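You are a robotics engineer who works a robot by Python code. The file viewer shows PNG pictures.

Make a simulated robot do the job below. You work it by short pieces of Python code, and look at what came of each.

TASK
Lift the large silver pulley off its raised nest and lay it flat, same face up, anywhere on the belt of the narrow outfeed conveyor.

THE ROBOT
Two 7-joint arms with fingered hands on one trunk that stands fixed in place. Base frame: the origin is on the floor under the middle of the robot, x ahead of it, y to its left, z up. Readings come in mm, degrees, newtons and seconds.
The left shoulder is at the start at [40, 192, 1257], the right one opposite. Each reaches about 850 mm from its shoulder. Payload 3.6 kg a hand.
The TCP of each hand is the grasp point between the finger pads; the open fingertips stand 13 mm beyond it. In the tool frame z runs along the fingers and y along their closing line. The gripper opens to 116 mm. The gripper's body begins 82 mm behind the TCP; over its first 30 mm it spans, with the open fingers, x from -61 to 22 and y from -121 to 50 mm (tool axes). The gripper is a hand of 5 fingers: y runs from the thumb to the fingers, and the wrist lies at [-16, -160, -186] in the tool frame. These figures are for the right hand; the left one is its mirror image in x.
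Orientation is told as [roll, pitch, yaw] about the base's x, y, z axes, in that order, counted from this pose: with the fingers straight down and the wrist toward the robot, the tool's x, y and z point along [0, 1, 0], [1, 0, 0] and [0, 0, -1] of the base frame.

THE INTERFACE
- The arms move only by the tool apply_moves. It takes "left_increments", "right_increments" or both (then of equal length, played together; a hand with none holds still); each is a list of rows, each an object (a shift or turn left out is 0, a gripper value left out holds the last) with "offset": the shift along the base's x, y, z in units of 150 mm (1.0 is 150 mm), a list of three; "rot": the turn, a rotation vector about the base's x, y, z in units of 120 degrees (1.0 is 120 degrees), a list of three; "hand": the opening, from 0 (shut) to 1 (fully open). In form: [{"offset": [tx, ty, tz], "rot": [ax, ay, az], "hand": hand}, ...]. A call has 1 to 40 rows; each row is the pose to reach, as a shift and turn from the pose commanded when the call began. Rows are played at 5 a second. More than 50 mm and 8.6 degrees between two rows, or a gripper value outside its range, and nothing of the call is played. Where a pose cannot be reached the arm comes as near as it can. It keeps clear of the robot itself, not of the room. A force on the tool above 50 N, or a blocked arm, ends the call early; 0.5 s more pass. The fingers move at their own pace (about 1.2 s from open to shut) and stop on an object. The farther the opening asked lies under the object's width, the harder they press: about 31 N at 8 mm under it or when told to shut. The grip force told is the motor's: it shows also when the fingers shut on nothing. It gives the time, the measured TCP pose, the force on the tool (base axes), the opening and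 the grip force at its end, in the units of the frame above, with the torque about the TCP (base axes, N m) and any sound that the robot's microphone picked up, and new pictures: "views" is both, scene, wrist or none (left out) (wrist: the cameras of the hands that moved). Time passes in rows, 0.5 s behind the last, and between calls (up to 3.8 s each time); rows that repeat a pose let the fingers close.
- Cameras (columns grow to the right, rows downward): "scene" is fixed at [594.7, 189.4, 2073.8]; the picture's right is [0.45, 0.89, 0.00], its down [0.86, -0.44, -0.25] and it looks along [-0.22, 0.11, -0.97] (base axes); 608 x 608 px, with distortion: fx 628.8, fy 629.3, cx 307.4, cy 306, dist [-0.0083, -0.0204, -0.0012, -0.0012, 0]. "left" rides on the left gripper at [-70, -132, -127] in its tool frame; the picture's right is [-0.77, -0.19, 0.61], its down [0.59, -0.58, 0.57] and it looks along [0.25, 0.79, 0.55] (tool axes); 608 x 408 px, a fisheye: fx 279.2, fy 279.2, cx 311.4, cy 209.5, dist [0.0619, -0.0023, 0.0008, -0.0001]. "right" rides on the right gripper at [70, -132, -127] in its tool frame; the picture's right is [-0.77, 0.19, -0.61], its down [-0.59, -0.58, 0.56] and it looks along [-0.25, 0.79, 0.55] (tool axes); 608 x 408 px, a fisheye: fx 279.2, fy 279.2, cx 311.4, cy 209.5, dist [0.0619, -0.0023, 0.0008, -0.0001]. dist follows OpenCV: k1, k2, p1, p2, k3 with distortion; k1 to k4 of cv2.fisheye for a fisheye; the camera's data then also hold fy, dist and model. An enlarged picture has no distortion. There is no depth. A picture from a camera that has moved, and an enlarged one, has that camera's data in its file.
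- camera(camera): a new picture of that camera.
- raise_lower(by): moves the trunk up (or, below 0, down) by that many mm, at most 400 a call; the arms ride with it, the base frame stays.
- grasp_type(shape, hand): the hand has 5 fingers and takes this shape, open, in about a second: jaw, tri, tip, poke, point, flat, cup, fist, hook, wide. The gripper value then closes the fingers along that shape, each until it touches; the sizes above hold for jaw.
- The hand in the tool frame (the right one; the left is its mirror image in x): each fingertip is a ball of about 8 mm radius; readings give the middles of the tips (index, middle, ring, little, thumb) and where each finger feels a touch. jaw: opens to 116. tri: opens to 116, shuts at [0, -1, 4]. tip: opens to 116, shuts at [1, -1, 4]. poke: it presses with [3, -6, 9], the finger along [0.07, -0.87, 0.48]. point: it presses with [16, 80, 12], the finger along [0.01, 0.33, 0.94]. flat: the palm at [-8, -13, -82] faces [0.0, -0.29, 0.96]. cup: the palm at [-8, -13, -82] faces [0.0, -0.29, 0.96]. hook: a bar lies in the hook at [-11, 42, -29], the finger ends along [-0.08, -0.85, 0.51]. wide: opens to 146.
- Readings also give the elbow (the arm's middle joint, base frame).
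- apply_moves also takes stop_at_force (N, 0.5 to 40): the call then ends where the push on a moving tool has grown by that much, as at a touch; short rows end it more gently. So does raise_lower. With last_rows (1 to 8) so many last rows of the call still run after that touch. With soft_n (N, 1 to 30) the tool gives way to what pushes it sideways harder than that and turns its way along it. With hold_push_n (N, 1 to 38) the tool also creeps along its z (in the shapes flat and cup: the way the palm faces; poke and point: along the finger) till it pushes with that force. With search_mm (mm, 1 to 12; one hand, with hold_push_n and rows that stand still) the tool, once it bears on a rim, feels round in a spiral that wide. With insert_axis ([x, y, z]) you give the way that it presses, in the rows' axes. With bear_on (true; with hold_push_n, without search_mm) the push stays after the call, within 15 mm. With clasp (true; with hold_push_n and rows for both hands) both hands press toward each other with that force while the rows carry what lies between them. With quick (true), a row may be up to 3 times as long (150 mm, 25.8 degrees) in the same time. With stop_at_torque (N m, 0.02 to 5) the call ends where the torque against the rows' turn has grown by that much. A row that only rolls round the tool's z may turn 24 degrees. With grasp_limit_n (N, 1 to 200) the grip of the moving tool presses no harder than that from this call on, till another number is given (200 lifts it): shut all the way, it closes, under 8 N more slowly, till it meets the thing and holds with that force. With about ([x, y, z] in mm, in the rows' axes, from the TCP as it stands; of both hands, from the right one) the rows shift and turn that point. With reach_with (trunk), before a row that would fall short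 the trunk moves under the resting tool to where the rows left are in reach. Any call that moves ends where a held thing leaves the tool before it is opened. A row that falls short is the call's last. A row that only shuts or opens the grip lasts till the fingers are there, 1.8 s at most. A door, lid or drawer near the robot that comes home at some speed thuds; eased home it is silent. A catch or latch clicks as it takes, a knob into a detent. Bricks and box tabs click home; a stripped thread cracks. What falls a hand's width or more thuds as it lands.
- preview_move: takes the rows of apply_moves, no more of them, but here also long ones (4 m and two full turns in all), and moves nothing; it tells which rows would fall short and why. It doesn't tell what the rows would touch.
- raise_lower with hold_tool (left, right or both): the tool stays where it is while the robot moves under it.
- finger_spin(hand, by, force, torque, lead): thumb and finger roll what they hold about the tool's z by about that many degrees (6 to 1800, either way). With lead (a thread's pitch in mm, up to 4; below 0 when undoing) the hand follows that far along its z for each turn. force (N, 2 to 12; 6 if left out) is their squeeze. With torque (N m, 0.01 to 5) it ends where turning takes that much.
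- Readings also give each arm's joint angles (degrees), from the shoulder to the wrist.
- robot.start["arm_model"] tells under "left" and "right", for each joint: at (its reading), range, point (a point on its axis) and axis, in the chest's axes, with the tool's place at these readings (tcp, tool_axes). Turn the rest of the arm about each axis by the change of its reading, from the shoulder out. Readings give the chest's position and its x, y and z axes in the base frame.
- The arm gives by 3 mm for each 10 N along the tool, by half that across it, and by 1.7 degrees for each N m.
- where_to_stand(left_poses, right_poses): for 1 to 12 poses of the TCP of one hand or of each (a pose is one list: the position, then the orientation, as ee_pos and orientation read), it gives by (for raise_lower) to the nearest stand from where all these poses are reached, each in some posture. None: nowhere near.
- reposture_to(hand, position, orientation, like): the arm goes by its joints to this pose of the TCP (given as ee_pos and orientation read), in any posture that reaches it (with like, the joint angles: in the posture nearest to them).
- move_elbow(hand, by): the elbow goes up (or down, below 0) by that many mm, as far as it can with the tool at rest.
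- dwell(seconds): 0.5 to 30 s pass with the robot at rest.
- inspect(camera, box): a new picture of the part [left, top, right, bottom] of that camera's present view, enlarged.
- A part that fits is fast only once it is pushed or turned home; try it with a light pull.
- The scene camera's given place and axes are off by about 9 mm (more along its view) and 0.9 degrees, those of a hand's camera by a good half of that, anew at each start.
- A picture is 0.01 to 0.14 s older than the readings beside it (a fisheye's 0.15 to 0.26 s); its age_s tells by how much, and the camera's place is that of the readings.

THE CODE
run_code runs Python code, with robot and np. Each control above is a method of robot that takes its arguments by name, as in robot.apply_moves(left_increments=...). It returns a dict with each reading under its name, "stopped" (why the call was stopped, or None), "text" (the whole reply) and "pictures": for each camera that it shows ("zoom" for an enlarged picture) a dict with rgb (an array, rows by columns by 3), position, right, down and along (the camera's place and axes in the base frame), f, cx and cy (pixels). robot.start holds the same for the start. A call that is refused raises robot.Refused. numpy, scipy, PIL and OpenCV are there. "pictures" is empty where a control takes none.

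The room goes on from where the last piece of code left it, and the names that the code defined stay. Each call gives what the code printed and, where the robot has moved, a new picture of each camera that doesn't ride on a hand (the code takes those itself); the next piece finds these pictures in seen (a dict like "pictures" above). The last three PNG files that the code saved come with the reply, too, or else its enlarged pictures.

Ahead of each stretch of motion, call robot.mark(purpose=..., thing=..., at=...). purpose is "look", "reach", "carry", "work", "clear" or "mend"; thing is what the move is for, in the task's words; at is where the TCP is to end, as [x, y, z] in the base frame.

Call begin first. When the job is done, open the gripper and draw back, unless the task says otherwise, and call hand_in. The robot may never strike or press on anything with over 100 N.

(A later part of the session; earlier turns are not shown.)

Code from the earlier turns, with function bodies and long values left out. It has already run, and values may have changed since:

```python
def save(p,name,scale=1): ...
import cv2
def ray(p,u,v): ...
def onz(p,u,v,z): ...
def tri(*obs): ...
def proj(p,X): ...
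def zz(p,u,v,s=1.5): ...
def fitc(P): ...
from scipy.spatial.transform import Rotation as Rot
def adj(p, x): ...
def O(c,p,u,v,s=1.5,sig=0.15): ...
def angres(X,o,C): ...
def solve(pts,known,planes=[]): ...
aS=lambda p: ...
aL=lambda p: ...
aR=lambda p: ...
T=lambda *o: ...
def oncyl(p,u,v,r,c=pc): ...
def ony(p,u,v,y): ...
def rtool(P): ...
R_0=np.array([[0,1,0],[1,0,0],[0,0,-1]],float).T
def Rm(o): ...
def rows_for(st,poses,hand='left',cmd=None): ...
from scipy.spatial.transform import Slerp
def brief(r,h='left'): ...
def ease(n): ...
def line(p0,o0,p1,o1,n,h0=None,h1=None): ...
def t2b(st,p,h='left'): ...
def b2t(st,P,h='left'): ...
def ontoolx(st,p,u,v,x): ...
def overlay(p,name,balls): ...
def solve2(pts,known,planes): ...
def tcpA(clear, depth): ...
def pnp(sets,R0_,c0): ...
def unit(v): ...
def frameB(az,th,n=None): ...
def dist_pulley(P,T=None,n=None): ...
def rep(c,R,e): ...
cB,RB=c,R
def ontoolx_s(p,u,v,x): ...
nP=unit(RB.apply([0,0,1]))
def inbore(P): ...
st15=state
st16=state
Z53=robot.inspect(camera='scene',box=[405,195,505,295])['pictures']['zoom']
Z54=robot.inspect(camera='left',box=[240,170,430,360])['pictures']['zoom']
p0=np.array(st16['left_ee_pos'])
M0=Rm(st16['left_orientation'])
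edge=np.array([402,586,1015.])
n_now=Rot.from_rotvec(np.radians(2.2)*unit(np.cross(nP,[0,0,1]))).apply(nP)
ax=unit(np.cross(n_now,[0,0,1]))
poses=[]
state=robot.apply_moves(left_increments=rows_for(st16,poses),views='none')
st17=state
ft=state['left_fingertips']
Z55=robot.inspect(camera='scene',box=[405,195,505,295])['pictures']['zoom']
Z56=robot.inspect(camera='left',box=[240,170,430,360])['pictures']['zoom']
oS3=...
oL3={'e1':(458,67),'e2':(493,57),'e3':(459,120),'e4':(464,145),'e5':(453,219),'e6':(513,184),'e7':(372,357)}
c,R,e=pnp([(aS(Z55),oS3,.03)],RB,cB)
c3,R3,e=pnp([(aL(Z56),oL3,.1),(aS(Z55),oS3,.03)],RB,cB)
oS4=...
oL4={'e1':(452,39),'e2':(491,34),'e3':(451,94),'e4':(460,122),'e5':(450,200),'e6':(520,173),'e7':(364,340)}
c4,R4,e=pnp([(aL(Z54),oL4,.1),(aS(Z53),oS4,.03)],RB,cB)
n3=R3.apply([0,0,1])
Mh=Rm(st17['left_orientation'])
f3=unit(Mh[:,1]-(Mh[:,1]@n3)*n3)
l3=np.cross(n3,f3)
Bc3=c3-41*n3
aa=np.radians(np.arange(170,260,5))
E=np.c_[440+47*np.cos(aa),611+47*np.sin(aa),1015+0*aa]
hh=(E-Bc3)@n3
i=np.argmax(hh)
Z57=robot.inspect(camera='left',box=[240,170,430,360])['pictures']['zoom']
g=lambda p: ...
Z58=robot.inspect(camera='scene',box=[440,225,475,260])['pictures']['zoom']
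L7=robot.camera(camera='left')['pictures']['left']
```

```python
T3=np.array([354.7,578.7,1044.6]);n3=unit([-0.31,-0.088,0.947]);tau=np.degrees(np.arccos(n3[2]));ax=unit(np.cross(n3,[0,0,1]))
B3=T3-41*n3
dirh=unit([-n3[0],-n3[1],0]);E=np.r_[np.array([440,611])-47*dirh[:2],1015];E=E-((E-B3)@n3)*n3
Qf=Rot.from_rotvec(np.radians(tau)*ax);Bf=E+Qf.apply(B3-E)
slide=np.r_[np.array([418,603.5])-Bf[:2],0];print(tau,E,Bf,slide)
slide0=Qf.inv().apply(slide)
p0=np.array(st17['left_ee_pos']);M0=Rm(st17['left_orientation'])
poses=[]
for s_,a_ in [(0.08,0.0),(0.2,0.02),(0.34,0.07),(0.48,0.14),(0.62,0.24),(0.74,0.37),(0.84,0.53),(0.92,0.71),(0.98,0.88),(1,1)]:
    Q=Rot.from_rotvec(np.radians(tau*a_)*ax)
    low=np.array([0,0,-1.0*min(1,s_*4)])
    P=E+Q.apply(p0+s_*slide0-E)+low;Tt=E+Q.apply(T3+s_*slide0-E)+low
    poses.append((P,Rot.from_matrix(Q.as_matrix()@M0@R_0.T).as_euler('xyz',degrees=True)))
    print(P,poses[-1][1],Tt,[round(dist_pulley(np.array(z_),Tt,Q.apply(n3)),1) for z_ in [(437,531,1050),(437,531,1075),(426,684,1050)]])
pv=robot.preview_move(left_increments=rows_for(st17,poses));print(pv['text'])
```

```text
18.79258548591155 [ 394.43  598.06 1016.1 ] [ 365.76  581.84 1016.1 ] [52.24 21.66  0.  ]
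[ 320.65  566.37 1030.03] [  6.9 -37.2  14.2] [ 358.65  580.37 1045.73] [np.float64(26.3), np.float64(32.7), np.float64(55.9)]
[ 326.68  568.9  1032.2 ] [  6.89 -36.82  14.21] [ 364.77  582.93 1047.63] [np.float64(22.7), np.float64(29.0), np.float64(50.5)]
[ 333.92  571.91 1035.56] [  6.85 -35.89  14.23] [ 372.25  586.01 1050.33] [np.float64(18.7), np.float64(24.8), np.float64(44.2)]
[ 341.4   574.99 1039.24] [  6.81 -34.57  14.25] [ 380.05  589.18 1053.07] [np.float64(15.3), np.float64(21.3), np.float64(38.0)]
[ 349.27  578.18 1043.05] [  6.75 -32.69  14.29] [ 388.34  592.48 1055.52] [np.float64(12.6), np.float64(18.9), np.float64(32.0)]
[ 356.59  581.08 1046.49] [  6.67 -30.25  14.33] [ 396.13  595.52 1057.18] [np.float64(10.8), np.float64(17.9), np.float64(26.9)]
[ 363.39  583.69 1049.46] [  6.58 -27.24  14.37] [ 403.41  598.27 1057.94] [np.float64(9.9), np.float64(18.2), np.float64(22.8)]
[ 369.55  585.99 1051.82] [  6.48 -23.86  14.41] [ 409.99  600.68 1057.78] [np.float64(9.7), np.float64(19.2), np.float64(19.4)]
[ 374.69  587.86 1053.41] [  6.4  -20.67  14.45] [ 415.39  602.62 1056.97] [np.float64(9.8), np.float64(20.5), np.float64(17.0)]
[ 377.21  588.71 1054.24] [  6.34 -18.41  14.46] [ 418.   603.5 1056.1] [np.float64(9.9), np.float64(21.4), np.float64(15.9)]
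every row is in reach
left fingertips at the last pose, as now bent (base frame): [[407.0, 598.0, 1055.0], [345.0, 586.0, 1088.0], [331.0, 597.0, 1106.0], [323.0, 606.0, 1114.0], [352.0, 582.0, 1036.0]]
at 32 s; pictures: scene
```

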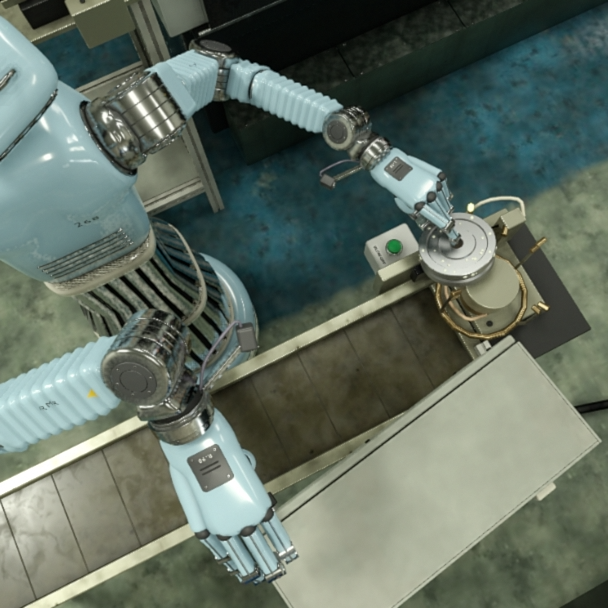

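```python
robot.mark(purpose='mend',thing='large silver pulley',at=poses[-1][0].tolist())
state=robot.apply_moves(left_increments=rows_for(st17,poses),stop_at_force=25,views='none');brief(state)
st18=state;ft=state['left_fingertips']
Z59=robot.inspect(camera='scene',box=[435,205,545,315])['pictures']['zoom']; save(Z59,'z59.png',1.5)
Z60=robot.inspect(camera='left',box=[240,170,430,360])['pictures']['zoom']; save(Z60,'z60.png',1.5)
```

```text
t 35.9 stopped None
  ee_pos [377.2, 588.3, 1060.1]
  orientation [6.6, -19.2, 14.1]
  ft_force [-4.9, -1.0, 6.1]
  ft_torque [-0.04, -0.12, -0.01]
  grip_width 32.0
  finger_force 2.0
  fingertips [[0.1, 22.0, 2.6], [10.1, -18.1, -49.6], [26.0, -26.3, -62.6], [36.8, -28.3, -69.3], [-0.4, -24.4, 3.7]]
  joint angles [-24.2, 45.5, 47.9, 113.8, 57.2, -48.0, -5.7]
  elbow [-74.6, 421.7, 1077.8]
  > left_touch: [[-4.0, 21.2, 12.7], -, -, -, [-0.5, -18.4, 3.7]]
  > left joints allow a turn about the tool's z of: [110.0, -200.0]
at 36 s; pictures: scene, z59.png, z60.png
```

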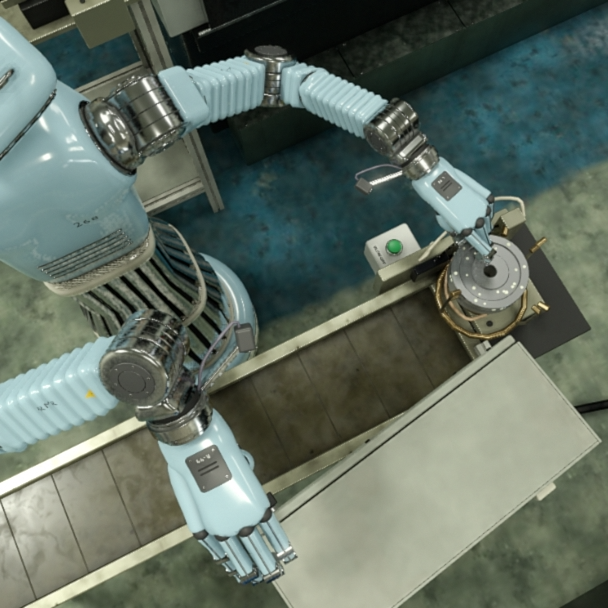

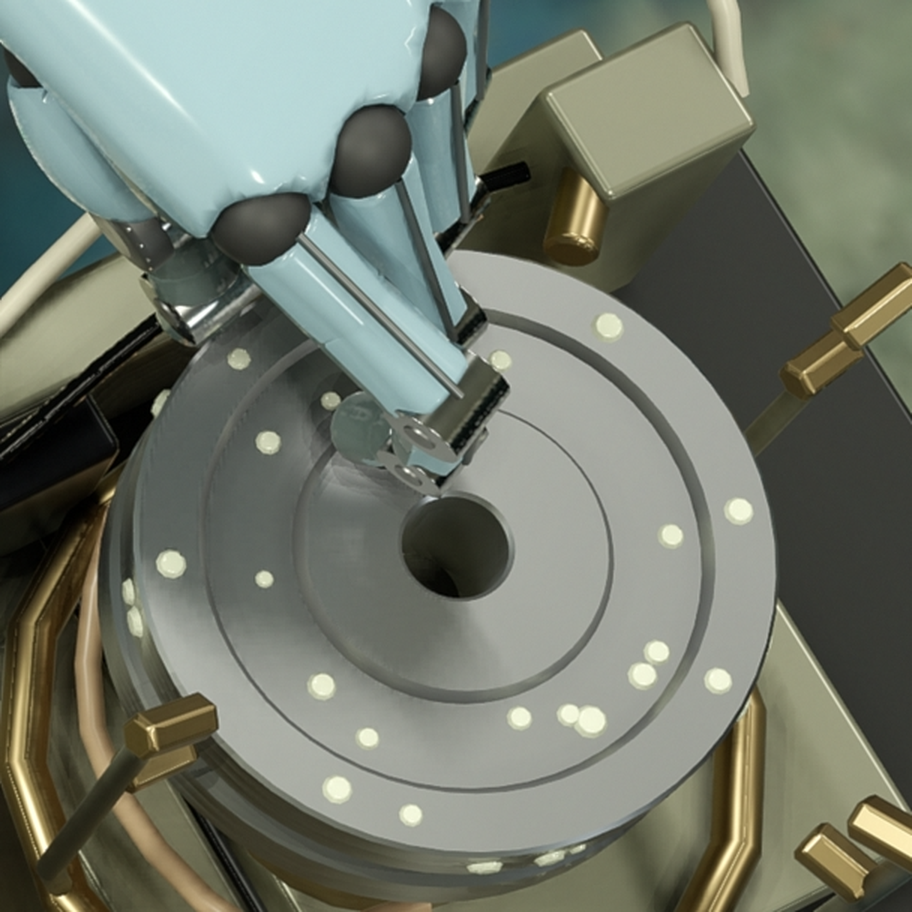

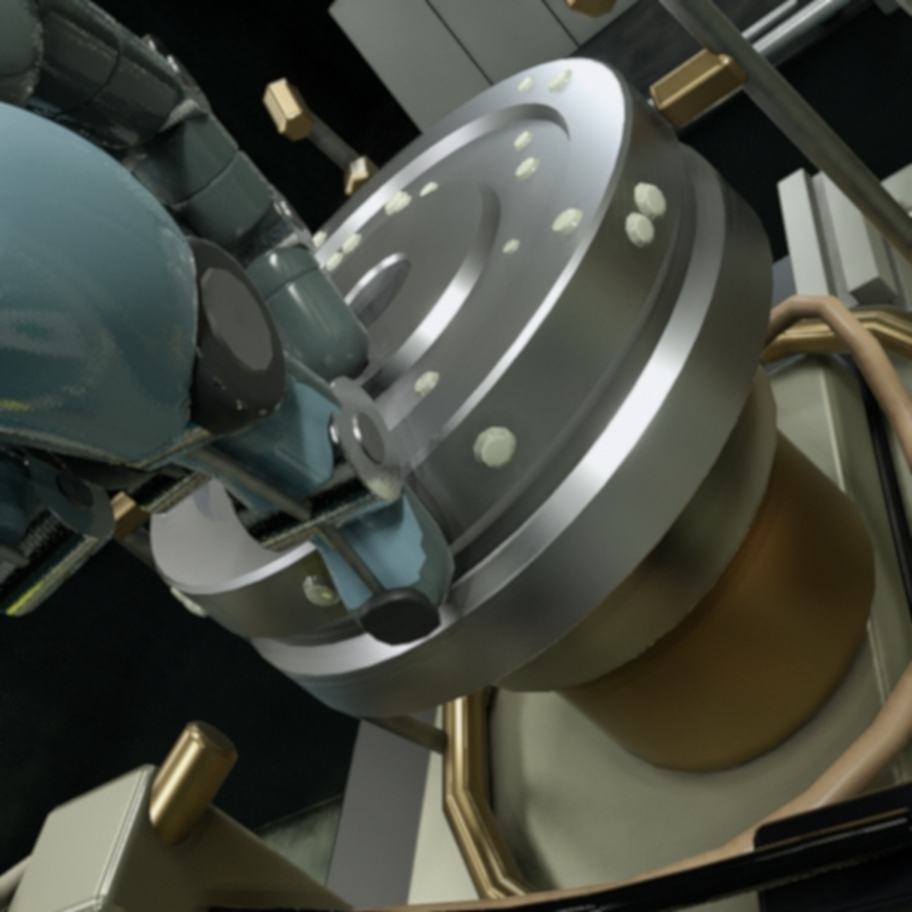

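```python
oS5={'d0':(738,510),'d1':(672,536),'d2':(718,680),'d3':(656,652),'d4':(643,676),'d5':(590,721),'d7':(519,718),'e1':(411,815),'e2':(337,789),'e3':(367,737),'e4':(321,686),'e5':(264,579),'e6':(171,564),'e7':(268,442),'e8':(330,401),'e10':(238,358),'d8':(608,326)}
oL5={'e1':(526,85),'e2':(560,81),'e3':(522,141),'e4':(528,168),'e5':(511,246),'e6':(567,220),'e7':(427,383),'d7':(429,189)}
c,R,e=pnp([(aS(Z59),oS5,.03)],RB,cB);rep(c,R,e)
c5,R5,e=pnp([(aL(Z60),oL5,.1),(aS(Z59),oS5,.03)],RB,cB);rep(c5,R5,e)
print(onz(*zz(aS(Z59),457,546),1056))
def rel(st,c,R,qs):
    n=R.apply([0,0,1]);Mh=Rm(st['left_orientation']);f_=unit(Mh[:,1]-(Mh[:,1]@n)*n);l_=np.cross(n,f_)
    print('theta',np.degrees(np.arcsin(Mh[:,1]@n)).round(1),[np.array([(t2b(st,q)-c)@v for v in (f_,l_,n)]) for q in qs])
rel(st15,cB,RB,[st15['left_fingertips'][0],[0.8,31.6,4.2],st15['left_fingertips'][4],[-2.1,-21.4,-12.6]])
rel(st16,c4,R4,[st16['left_fingertips'][0],[2.5,31.4,4.1],st16['left_fingertips'][4],[-1.2,-20.7,-12.7]])
rel(st18,c5,R5,[ft[0],[-4,21.2,12.7],ft[4],[-0.5,-18.4,3.7]])
for pose in ([400,540,1035,0,-39,62],[395,545,1040,0,-25,62],[385,560,1035,0,-39,65],[370,575,1035,0,-39,65]):
    print(pose,robot.where_to_stand(right_poses=[pose])['text'])
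for pose in ([440,606,1120,0,25,15],[445,610,1150,0,35,15],[445,610,1180,0,45,15],[430,350,1180,0,35,15],[490,300,1020,0,35,25]):
    print(pose,robot.where_to_stand(left_poses=[pose])['text'])
```

```text
[ 426.82  600.55 1053.97] [ 0.01 -0.01  1.  ] tilt 0.7 az -26.9 rms 0.16
[ 427.31  599.15 1056.36] [-0.   -0.01  1.  ] tilt 0.7 az -95.7 rms 0.56
[ 427.1   599.98 1056.  ]
theta 12.8 [array([-7.13,  0.9 , -9.44]), array([-11.36,   2.41,  -9.79]), array([-73.99,   1.9 , -26.14]), array([-66.76,  -0.42,  -5.11])]
theta 14.3 [array([-6.41,  1.75, -8.4 ]), array([-11.65,   2.22,  -8.48]), array([-73.58,   0.08, -26.63]), array([-66.26,  -1.93,  -5.19])]
theta 19.0 [array([-29.58,   2.29,   8.63]), array([-26.93,  -0.74,  -1.53]), array([-73.08,   1.9 ,  -7.54]), array([-67.41,   1.8 ,  -5.6 ])]
[400, 540, 1035, 0, -39, 62] by: None
[395, 545, 1040, 0, -25, 62] by: None
[385, 560, 1035, 0, -39, 65] by: None
[370, 575, 1035, 0, -39, 65] by: None
[440, 606, 1120, 0, 25, 15] by: 0.0
[445, 610, 1150, 0, 35, 15] by: None
[445, 610, 1180, 0, 45, 15] by: None
[430, 350, 1180, 0, 35, 15] by: 0.0
[490, 300, 1020, 0, 35, 25] by: 0.0
at 36 s; pictures: scene
```

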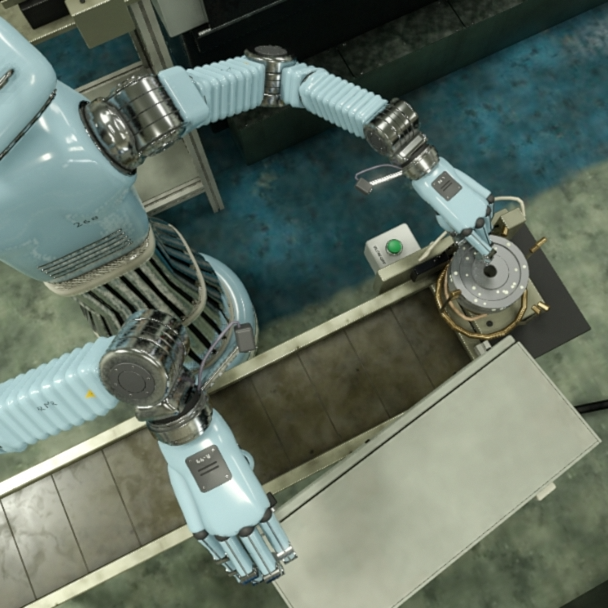

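```python
nP=np.array([0,0,1.]);Tc=np.array([427.3,599.6,1056.0])
az=15;f=np.array([np.cos(np.radians(az)),np.sin(np.radians(az)),0]);lat=np.cross(nP,f)
def handM(th,rho,phi=0,az_=15):
    f_=np.array([np.cos(np.radians(az_)),np.sin(np.radians(az_)),0]);l_=np.cross([0,0,1.],f_)
    Mh=Rot.from_rotvec(np.radians(phi)*l_).as_matrix()@Rot.from_rotvec(np.radians(rho)*f_).as_matrix()@Rm([0,-th,az_])
    return Mh,Rot.from_matrix(Mh@R_0.T).as_euler('xyz',degrees=True)
M,oB=handM(16,10);print(oB)
goal=Tc-1.0*f+12*nP-M@np.array([-0.3,40.5,4.4]);p0=np.array(st18['left_ee_pos']);print(p0,goal)
# reach of the whole tipping and carrying path
tG=Tc-6.5*f-8*nP-M@np.array([-0.3,36,4.6])
Tn=np.array([440,611,1056.])-29*f;Ed=Tn+65*f-41*nP
def tipped(phi,shift=(0,0,0)):
    Q=Rot.from_rotvec(np.radians(phi)*lat);return Ed+Q.apply(tG+(Tn-Tc)-Ed)+np.array(shift),handM(16,10,phi)[1]
path=[(goal,oB),(tG,oB),tipped(0),tipped(20),tipped(45),tipped(50,(-10,0,40)),tipped(55,(-25,-5,85)),tipped(58,(-20,-100,85)),tipped(58,(0,-250,60)),tipped(55,(40,-320,-60)),tipped(45,(60,-320,-109)),tipped(20,(60,-320,-109)),tipped(0,(60,-320,-109))]
for p in path: print(p)
print(robot.preview_move(left_increments=rows_for(st18,path))['text'])
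```

```text
[ 10.39 -15.75  12.15]
[ 377.2  588.3 1060.1] [ 387.17  590.4  1061.22]
(array([ 387.17,  590.4 , 1061.22]), array([ 10.39, -15.75,  12.15]))
(array([ 386.05,  589.84, 1042.63]), array([ 10.39, -15.75,  12.15]))
(array([ 370.73,  593.74, 1042.63]), array([ 10.39, -15.75,  12.15]))
(array([ 386.12,  597.86, 1077.69]), array([ 9.42,  4.23, 12.25]))
(array([ 419.99,  606.93, 1110.46]), array([ 8.09, 29.19, 11.86]))
(array([ 418.23,  609.14, 1155.02]), array([ 7.75, 34.19, 11.68]))
(array([ 411.83,  606.44, 1203.81]), array([ 7.38, 39.18, 11.46]))
(array([ 422.13,  512.86, 1205.7 ]), array([ 7.13, 42.17, 11.3 ]))
(array([ 442.13,  362.86, 1180.7 ]), array([ 7.13, 42.17, 11.3 ]))
(array([ 476.83,  291.44, 1058.81]), array([ 7.38, 39.18, 11.46]))
(array([ 479.99,  286.93, 1001.46]), array([ 8.09, 29.19, 11.86]))
(array([446.12, 277.86, 968.69]), array([ 9.42,  4.23, 12.25]))
(array([430.73, 273.74, 933.63]), array([ 10.39, -15.75,  12.15]))
every row is in reach
left fingertips at the last pose, as now bent (base frame): [[454.0, 280.0, 926.0], [402.0, 269.0, 968.0], [388.0, 280.0, 980.0], [382.0, 289.0, 988.0], [410.0, 270.0, 913.0]]
at 36 s; pictures: scene
```

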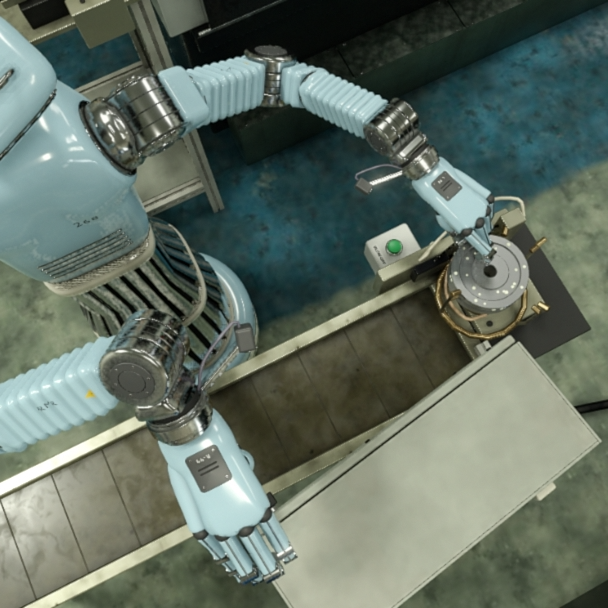

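```python
sl=Slerp([0,1],Rot.from_euler('xyz',[st18['left_orientation'],oB],degrees=True))
g2=goal+[0,0,6]
poses=[]
for a_,z_,h_ in [(0,0.6,0.43),(0.15,1,0.52),(0.5,1,0.57),(0.85,1,0.57),(1,1,0.57)]:
    poses.append((np.r_[p0[:2]+(g2[:2]-p0[:2])*a_,p0[2]+(g2[2]-p0[2])*z_],sl(a_).as_euler('xyz',degrees=True),h_))
robot.mark(purpose='reach',thing='large silver pulley',at=goal.tolist())
state=robot.apply_moves(left_increments=rows_for(st18,poses),views='none');brief(state)
st19=state;ft=state['left_fingertips']
print(inbore(t2b(state,ft[0])),inbore(t2b(state,ft[4])))
Z61=robot.inspect(camera='scene',box=[435,205,545,315])['pictures']['zoom']; save(Z61,'z61.png',1.5)
Z62=robot.inspect(camera='left',box=[250,180,420,350])['pictures']['zoom']; save(Z62,'z62.png',1.5)
```

```text
t 37.3 stopped None
  ee_pos [388.9, 591.3, 1057.2]
  orientation [9.8, -14.9, 12.4]
  ft_force [0.0, -0.1, -0.1]
  ft_torque [-0.01, 0.0, 0.0]
  grip_width 66.4
  finger_force 0.1
  fingertips [[-0.5, 41.3, 4.1], [9.1, -19.3, -41.1], [24.7, -26.1, -52.4], [36.8, -29.1, -59.9], [-0.9, -42.2, 5.0]]
  joint angles [-22.3, 49.8, 45.6, 112.2, 54.8, -51.7, -4.5]
  elbow [-56.6, 439.9, 1086.4]
  > left_touch: [-, -, -, -, [-4.4, -26.2, -7.9]]
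  > left joints allow a turn about the tool's z of: [100.0, -190.0]
[1.7  0.27 7.83] [-78.68   3.68 -14.56]
at 37 s; pictures: scene, z61.png, z62.png
```

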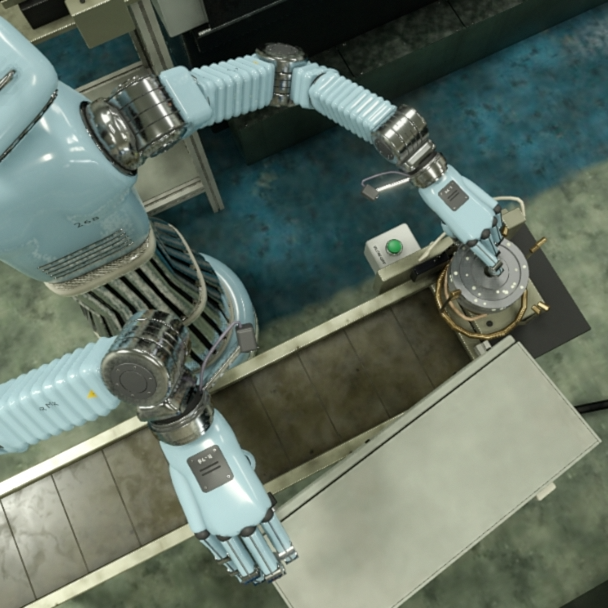

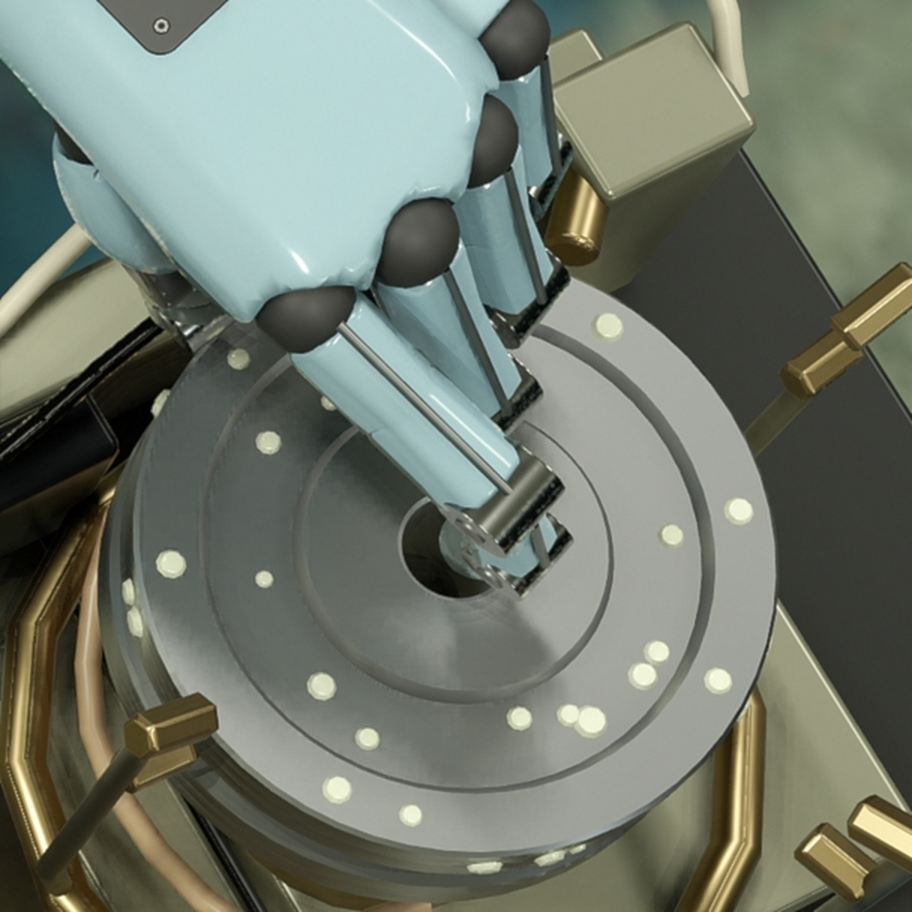

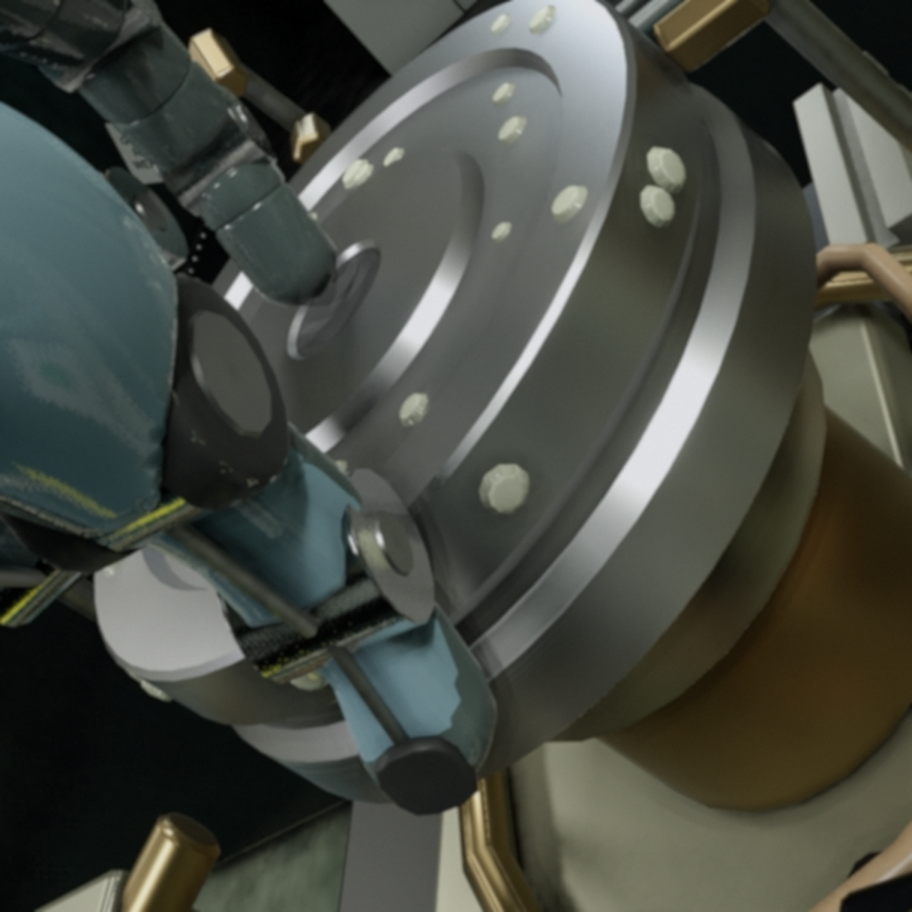

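```python
Pi,e1=tri(zz(aS(Z61),477,541),zz(aL(Z62),286,255));Pb,e2=tri(zz(aS(Z61),457,545),zz(aL(Z62),334,300))
print(Pi,e1,Pb,e2);w=Pi-Pb;print('index rel bore',w@f,w@lat,w@nP)
print('thumb touch',inbore(t2b(st19,[-4.4,-26.2,-7.9])),'knuckle',inbore(t2b(st19,[11.3,-8.8,-12.7])))
Mh=Rm(st19['left_orientation']);print('theta',np.degrees(np.arcsin(Mh[2,1])))
B=[(t2b(st19,ft[0]),7.5,(255,0,0)),(Pi,7.5,(0,255,0))]
overlay(aS(Z61),'o1.png',B);overlay(aL(Z62),'o2.png',B)
```

```text
[ 429.69  600.01 1066.01] [0.1, 0.1] [ 427.03  599.96 1055.31] [0.4, 0.4]
index rel bore 2.586199237016419 -0.6401819577879356 10.701586862656086
thumb touch [-66.6   -2.52   1.26] knuckle [-51.04  11.44  12.89]
theta 14.899999999999999
at 37 s; pictures: o1.png, o2.png
```

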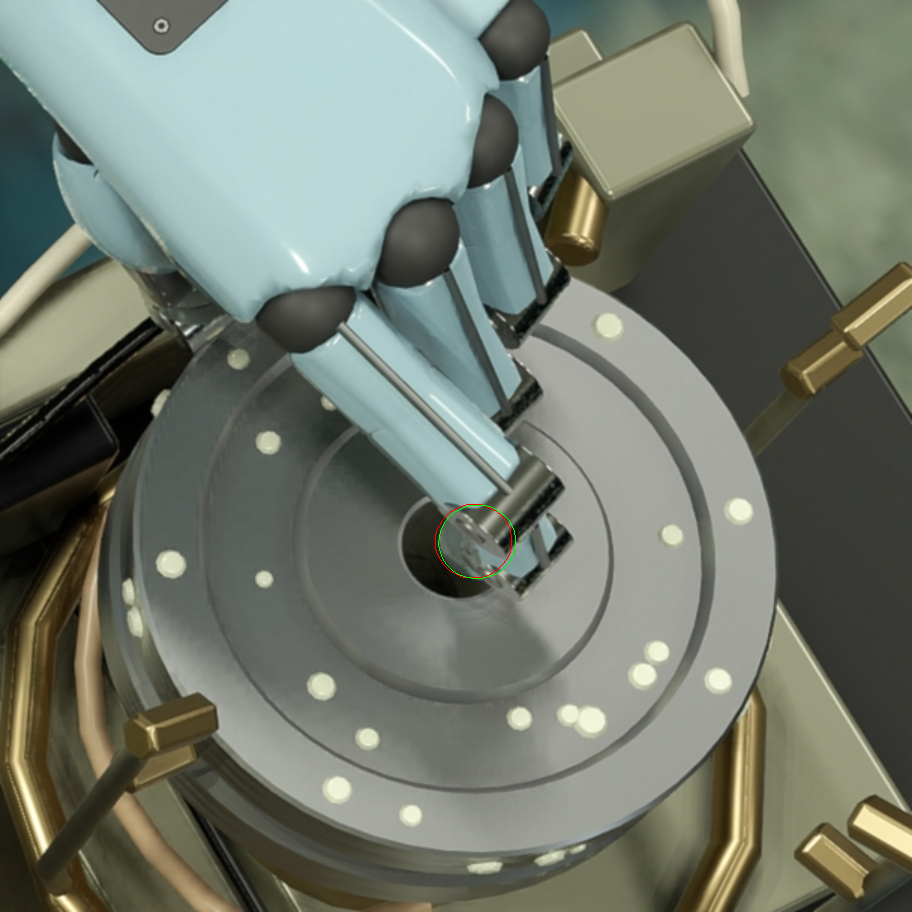

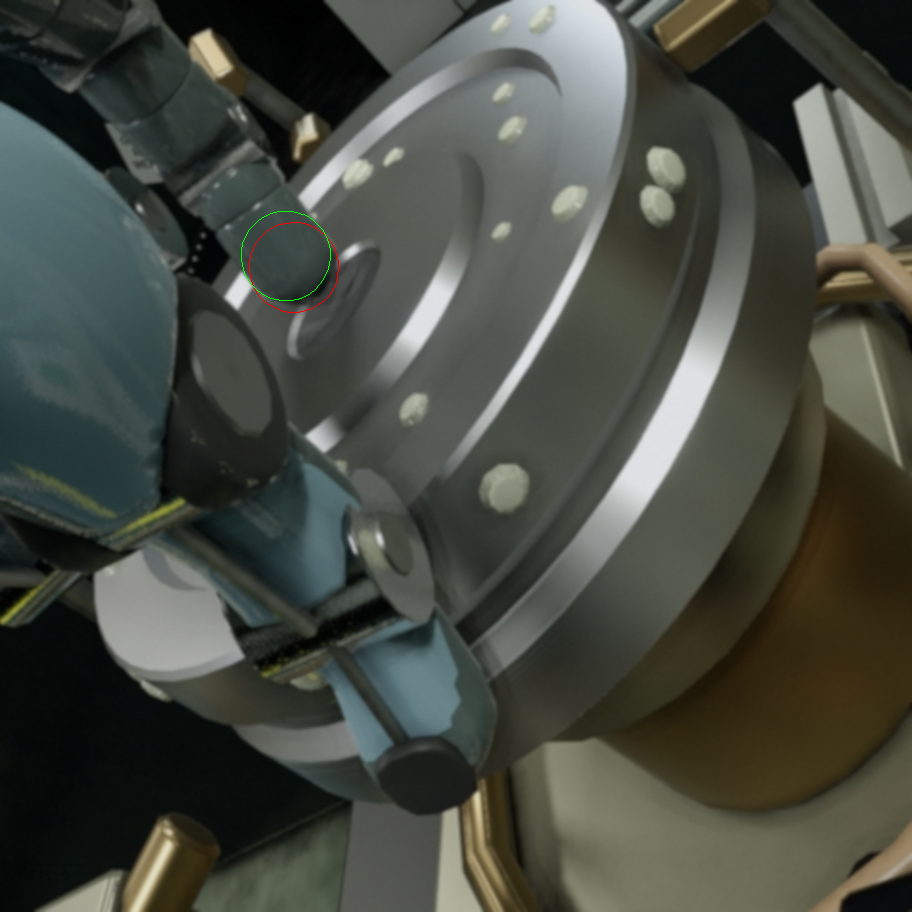

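```python
steps=[(-3.6,-1),(-4.0,-6),(-4.2,-11),(-4.6,-15),(-5.0,-17.5)]
rows=[{'offset':((a*f+b*nP+0.4*lat)/150).tolist()} for a,b in steps]
robot.mark(purpose='reach',thing='large silver pulley',at=(np.array(st19['left_ee_pos'])-5*f-14*nP).tolist())
state=robot.apply_moves(left_increments=rows,stop_at_force=20,views='none');brief(state)
st20=state;ft=state['left_fingertips']
print(inbore(t2b(state,ft[0])),inbore(t2b(state,ft[4])))
Z63=robot.inspect(camera='scene',box=[435,205,545,315])['pictures']['zoom']; save(Z63,'z63.png',1.5)
Z64=robot.inspect(camera='left',box=[240,170,430,360])['pictures']['zoom']; save(Z64,'z64.png',1.5)
```

```text
t 38.5 stopped None
  ee_pos [386.5, 590.8, 1042.8]
  orientation [9.9, -15.1, 12.3]
  ft_force [0.4, 1.1, 5.2]
  ft_torque [0.0, 0.06, -0.01]
  grip_width 66.4
  finger_force 0.0
  fingertips [[-0.5, 41.3, 4.1], [9.1, -19.3, -41.1], [24.7, -26.1, -52.4], [36.8, -29.1, -59.9], [-0.9, -42.2, 5.0]]
  joint angles [-23.0, 47.9, 44.7, 112.1, 54.3, -49.7, -5.9]
  elbow [-66.0, 434.5, 1083.6]
  > left_touch: [-, [8.9, -9.0, -13.4], -, -, -]
  > left joints allow a turn about the tool's z of: [100.0, -190.0]
[-0.77  0.34 -6.42] [-81.06   3.89 -29.1 ]
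at 39 s; pictures: scene, z63.png, z64.png
```

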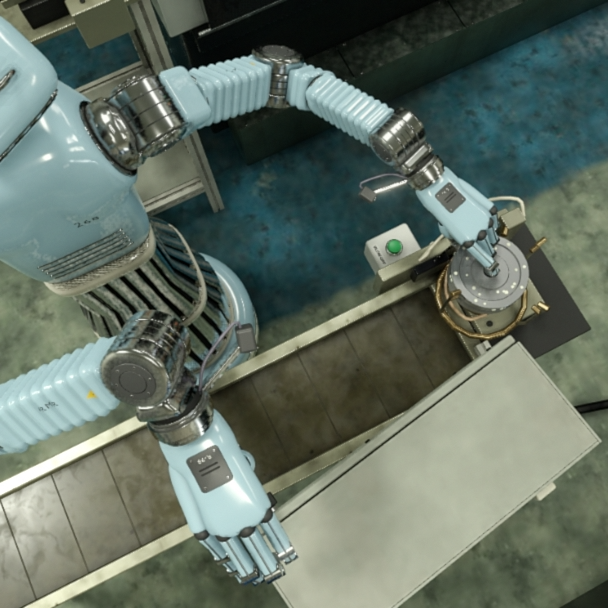

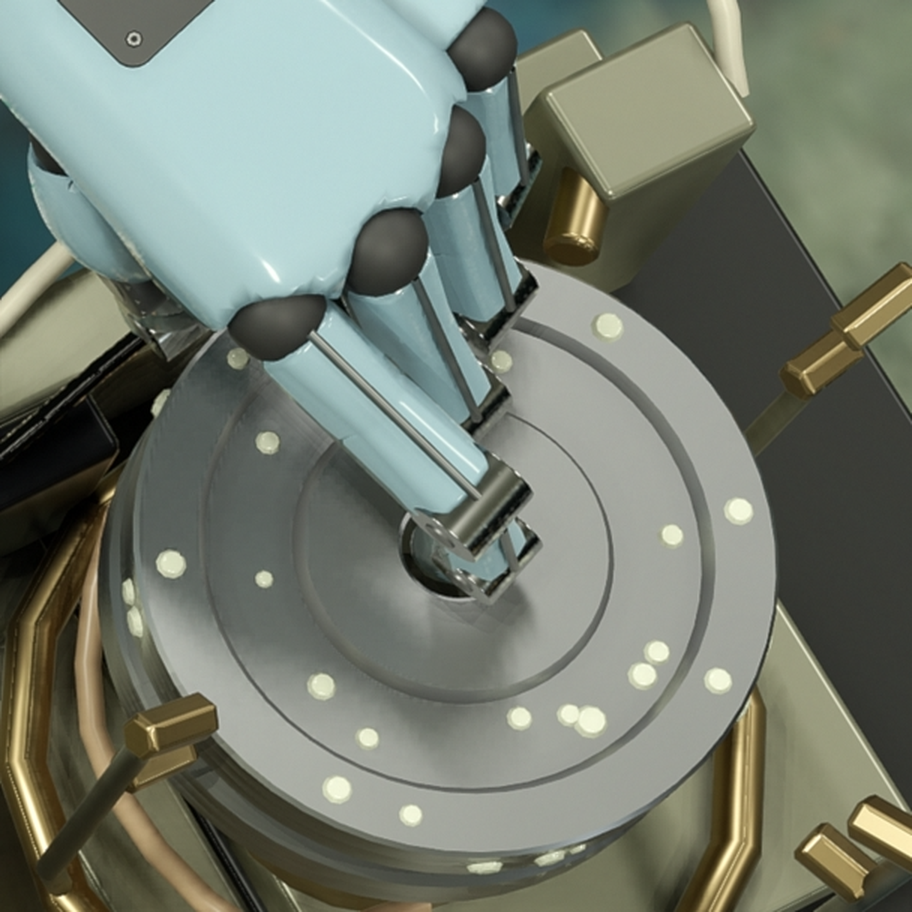

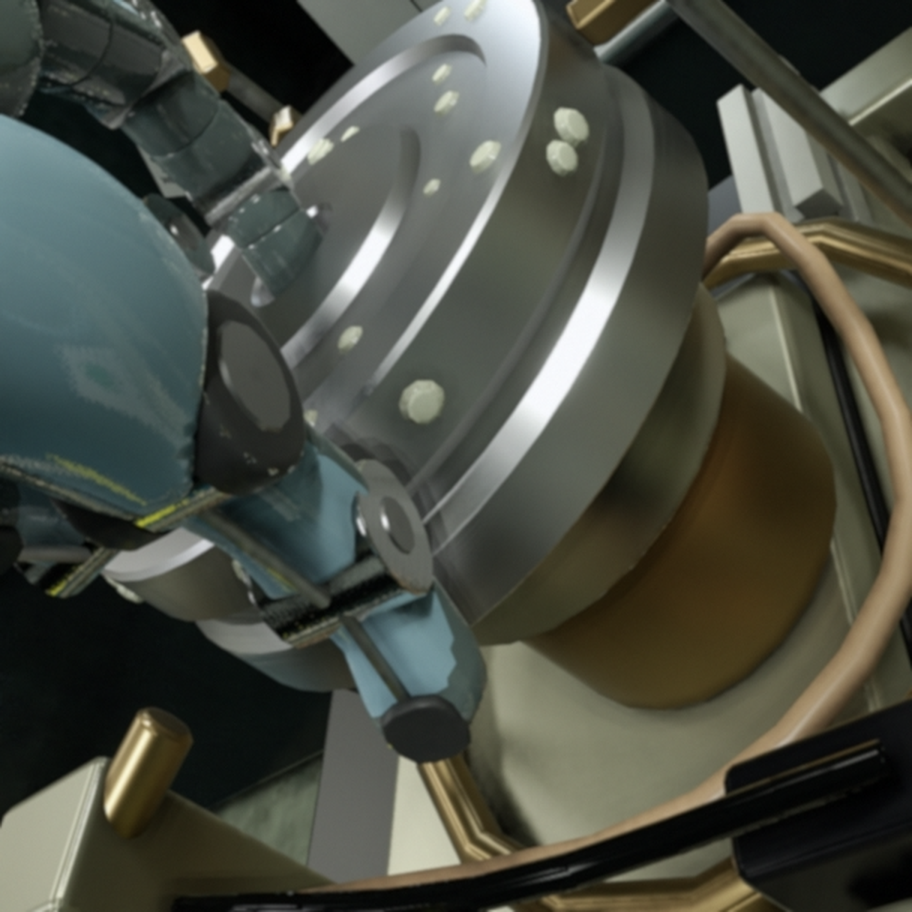

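```python
robot.mark(purpose='reach',thing='large silver pulley',at=st20['left_ee_pos'])
o=((-1.8*nP-0.5*f)/150).tolist()
state=robot.apply_moves(left_increments=[{'offset':o,'hand':0.36}]*3,views='none');brief(state)
st21=state;ft=state['left_fingertips']
print(inbore(t2b(state,ft[0])),inbore(t2b(state,ft[4])))
for q in state['left_touch']:
    if q is not None and not isinstance(q,str): print('touch',inbore(t2b(state,q)))
Z65=robot.inspect(camera='scene',box=[435,205,545,315])['pictures']['zoom']; save(Z65,'z65.png',1.5)
Z66=robot.inspect(camera='left',box=[240,170,430,360])['pictures']['zoom']; save(Z66,'z66.png',1.5)
```

```text
t 39.6 stopped None
  ee_pos [383.3, 591.1, 1041.6]
  orientation [10.0, -15.5, 12.2]
  ft_force [1.4, 0.0, 6.2]
  ft_torque [0.08, -0.17, -0.15]
  grip_width 56.5
  finger_force 31.0
  fingertips [[0.0, 36.9, 3.7], [9.6, -18.4, -43.9], [26.4, -26.8, -57.7], [36.0, -29.5, -66.3], [-0.1, -33.8, 5.7]]
  joint angles [-23.3, 47.5, 44.7, 112.1, 54.6, -49.1, -6.5]
  elbow [-66.5, 432.8, 1079.6]
  > left_touch: [[-0.9, 32.3, 4.6], [8.4, -9.2, -14.9], -, -, [-3.8, -20.5, -12.9]]
  > left joints allow a turn about the tool's z of: [100.0, -190.0]
[-8.18  2.03 -8.05] [-75.69   5.59 -28.86]
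touch [-12.37   1.51 -10.28]
touch [-57.58   9.5   -1.31]
touch [-67.94  -1.68  -8.27]
at 40 s; pictures: scene, z65.png, z66.png
```

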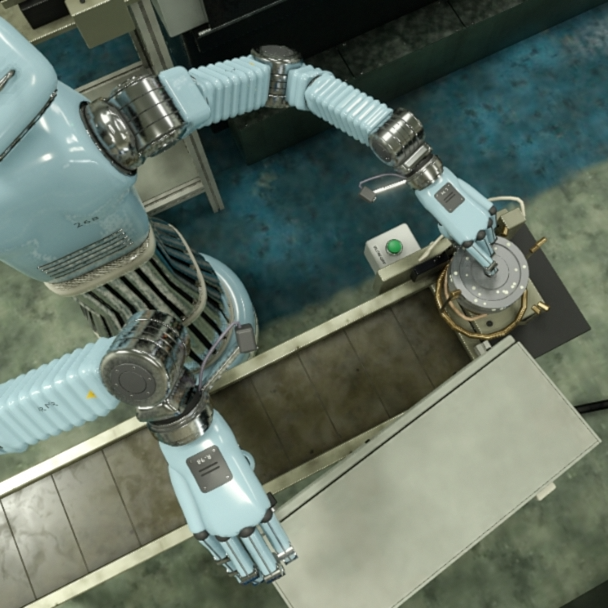

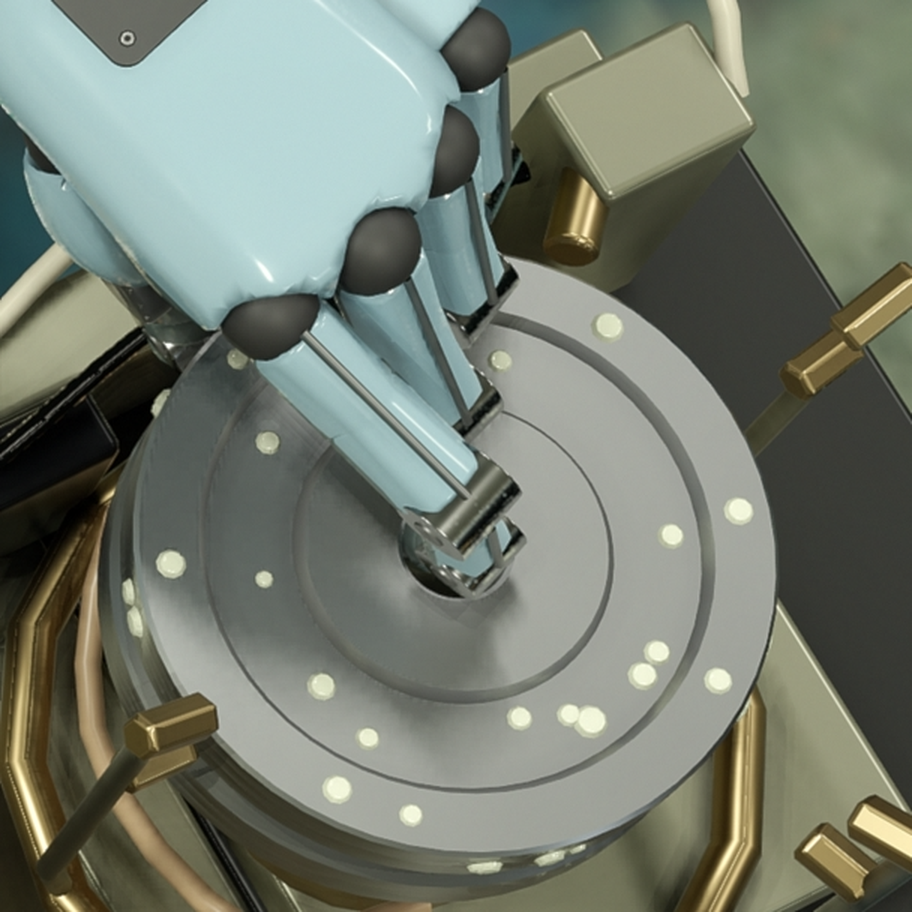

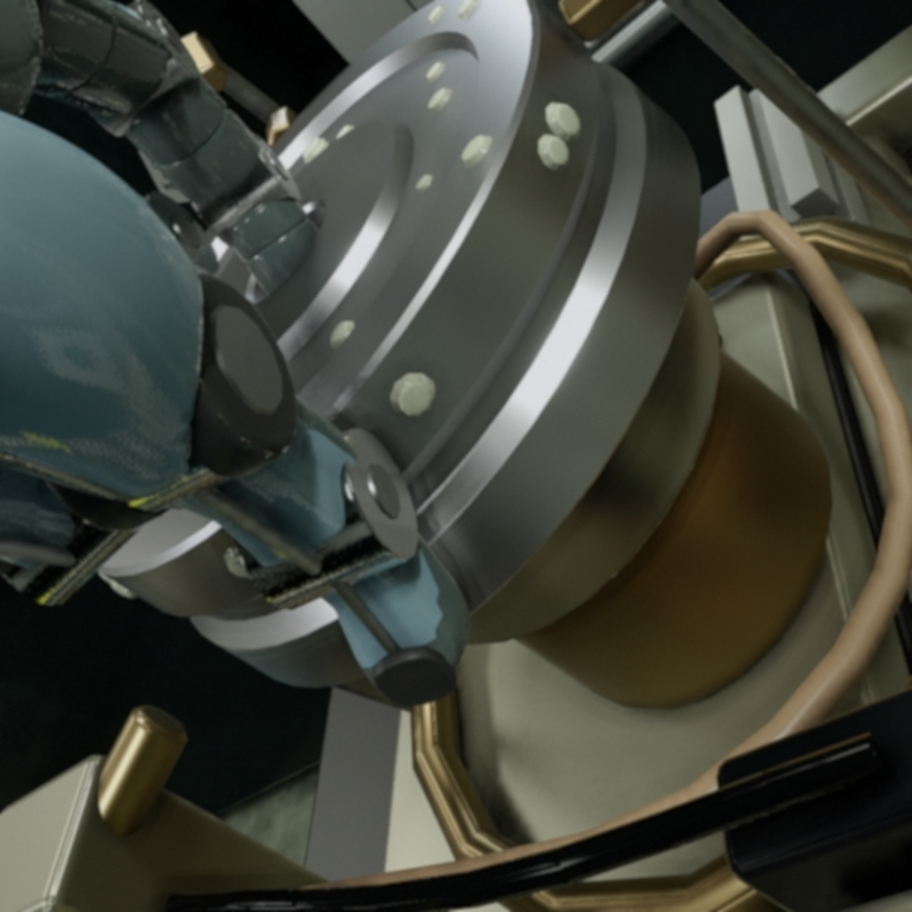

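```python
pG=np.array(st21['left_ee_pos']);MG=Rm(st21['left_orientation'])
Tg=np.r_[(Tc-1.8*f+0.5*lat)[:2],1054.8];Ed0=Tg+65*f-41*nP
def tip_pose(phi,shift):
    Q=Rot.from_rotvec(np.radians(phi)*lat)
    return Ed0+Q.apply(pG-Ed0)+np.array(shift,float),Rot.from_matrix(Q.as_matrix()@MG@R_0.T).as_euler('xyz',degrees=True)
S1=-15*f+6*lat
print(robot.preview_move(left_increments=rows_for(st21,[tip_pose(p,S1+[0,0,7]) for p in (25,45,50,55,58)]+[tip_pose(55,S1+[0,0,20]),tip_pose(55,S1-20*f+[0,0,60]),tip_pose(55,S1-30*f+[0,0,95])]))['text'])
poses=[tip_pose(p,S1*s_+[0,0,z]) for p,s_,z in [(0.3,0.0,3.5),(1.5,0.15,6.5),(4,0.4,7.3),(8,0.65,7.3),(12.5,0.85,7.3),(17,0.96,7.3),(21,1,7.3),(24,1,7.3),(25,1,7.3)]]
robot.mark(purpose='carry',thing='large silver pulley',at=poses[-1][0].tolist())
state=robot.apply_moves(left_increments=rows_for(st21,poses),views='none');brief(state)
st22=state;cmd=poses[-1];print('planned',cmd)
Z67=robot.inspect(camera='scene',box=[435,205,565,335])['pictures']['zoom']; save(Z67,'z67.png',1.5)
Z68=robot.inspect(camera='left',box=[240,170,430,360])['pictures']['zoom']; save(Z68,'z68.png',1.5)
```

```text
every row is in reach
left fingertips at the last pose, as now bent (base frame): [[430.0, 608.0, 1183.0], [418.0, 610.0, 1256.0], [419.0, 624.0, 1273.0], [422.0, 634.0, 1282.0], [376.0, 597.0, 1226.0]]
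t 41.9 stopped None
  ee_pos [388.9, 598.6, 1086.6]
  orientation [8.9, 10.0, 12.1]
  ft_force [0.7, -0.6, -8.2]
  ft_torque [0.0, -0.05, -0.09]
  grip_width 57.3
  finger_force 30.8
  fingertips [[0.7, 37.3, 4.9], [8.5, -20.6, -50.9], [26.8, -25.3, -65.4], [38.4, -28.2, -71.0], [-1.1, -32.2, 6.1]]
  joint angles [-16.4, 74.8, 40.2, 97.6, 69.0, -74.8, 0.1]
  elbow [2.1, 496.5, 1196.2]
  > left_touch: [[1.1, 33.4, 4.0], -, -, -, [-2.7, -20.6, -12.9]]
  > left joints allow a turn about the tool's z of: [60.0, -80.0]
planned (array([ 388.37,  598.67, 1091.9 ]), array([ 8.8 ,  9.47, 12.26]))
at 42 s; pictures: scene, z67.png, z68.png
```

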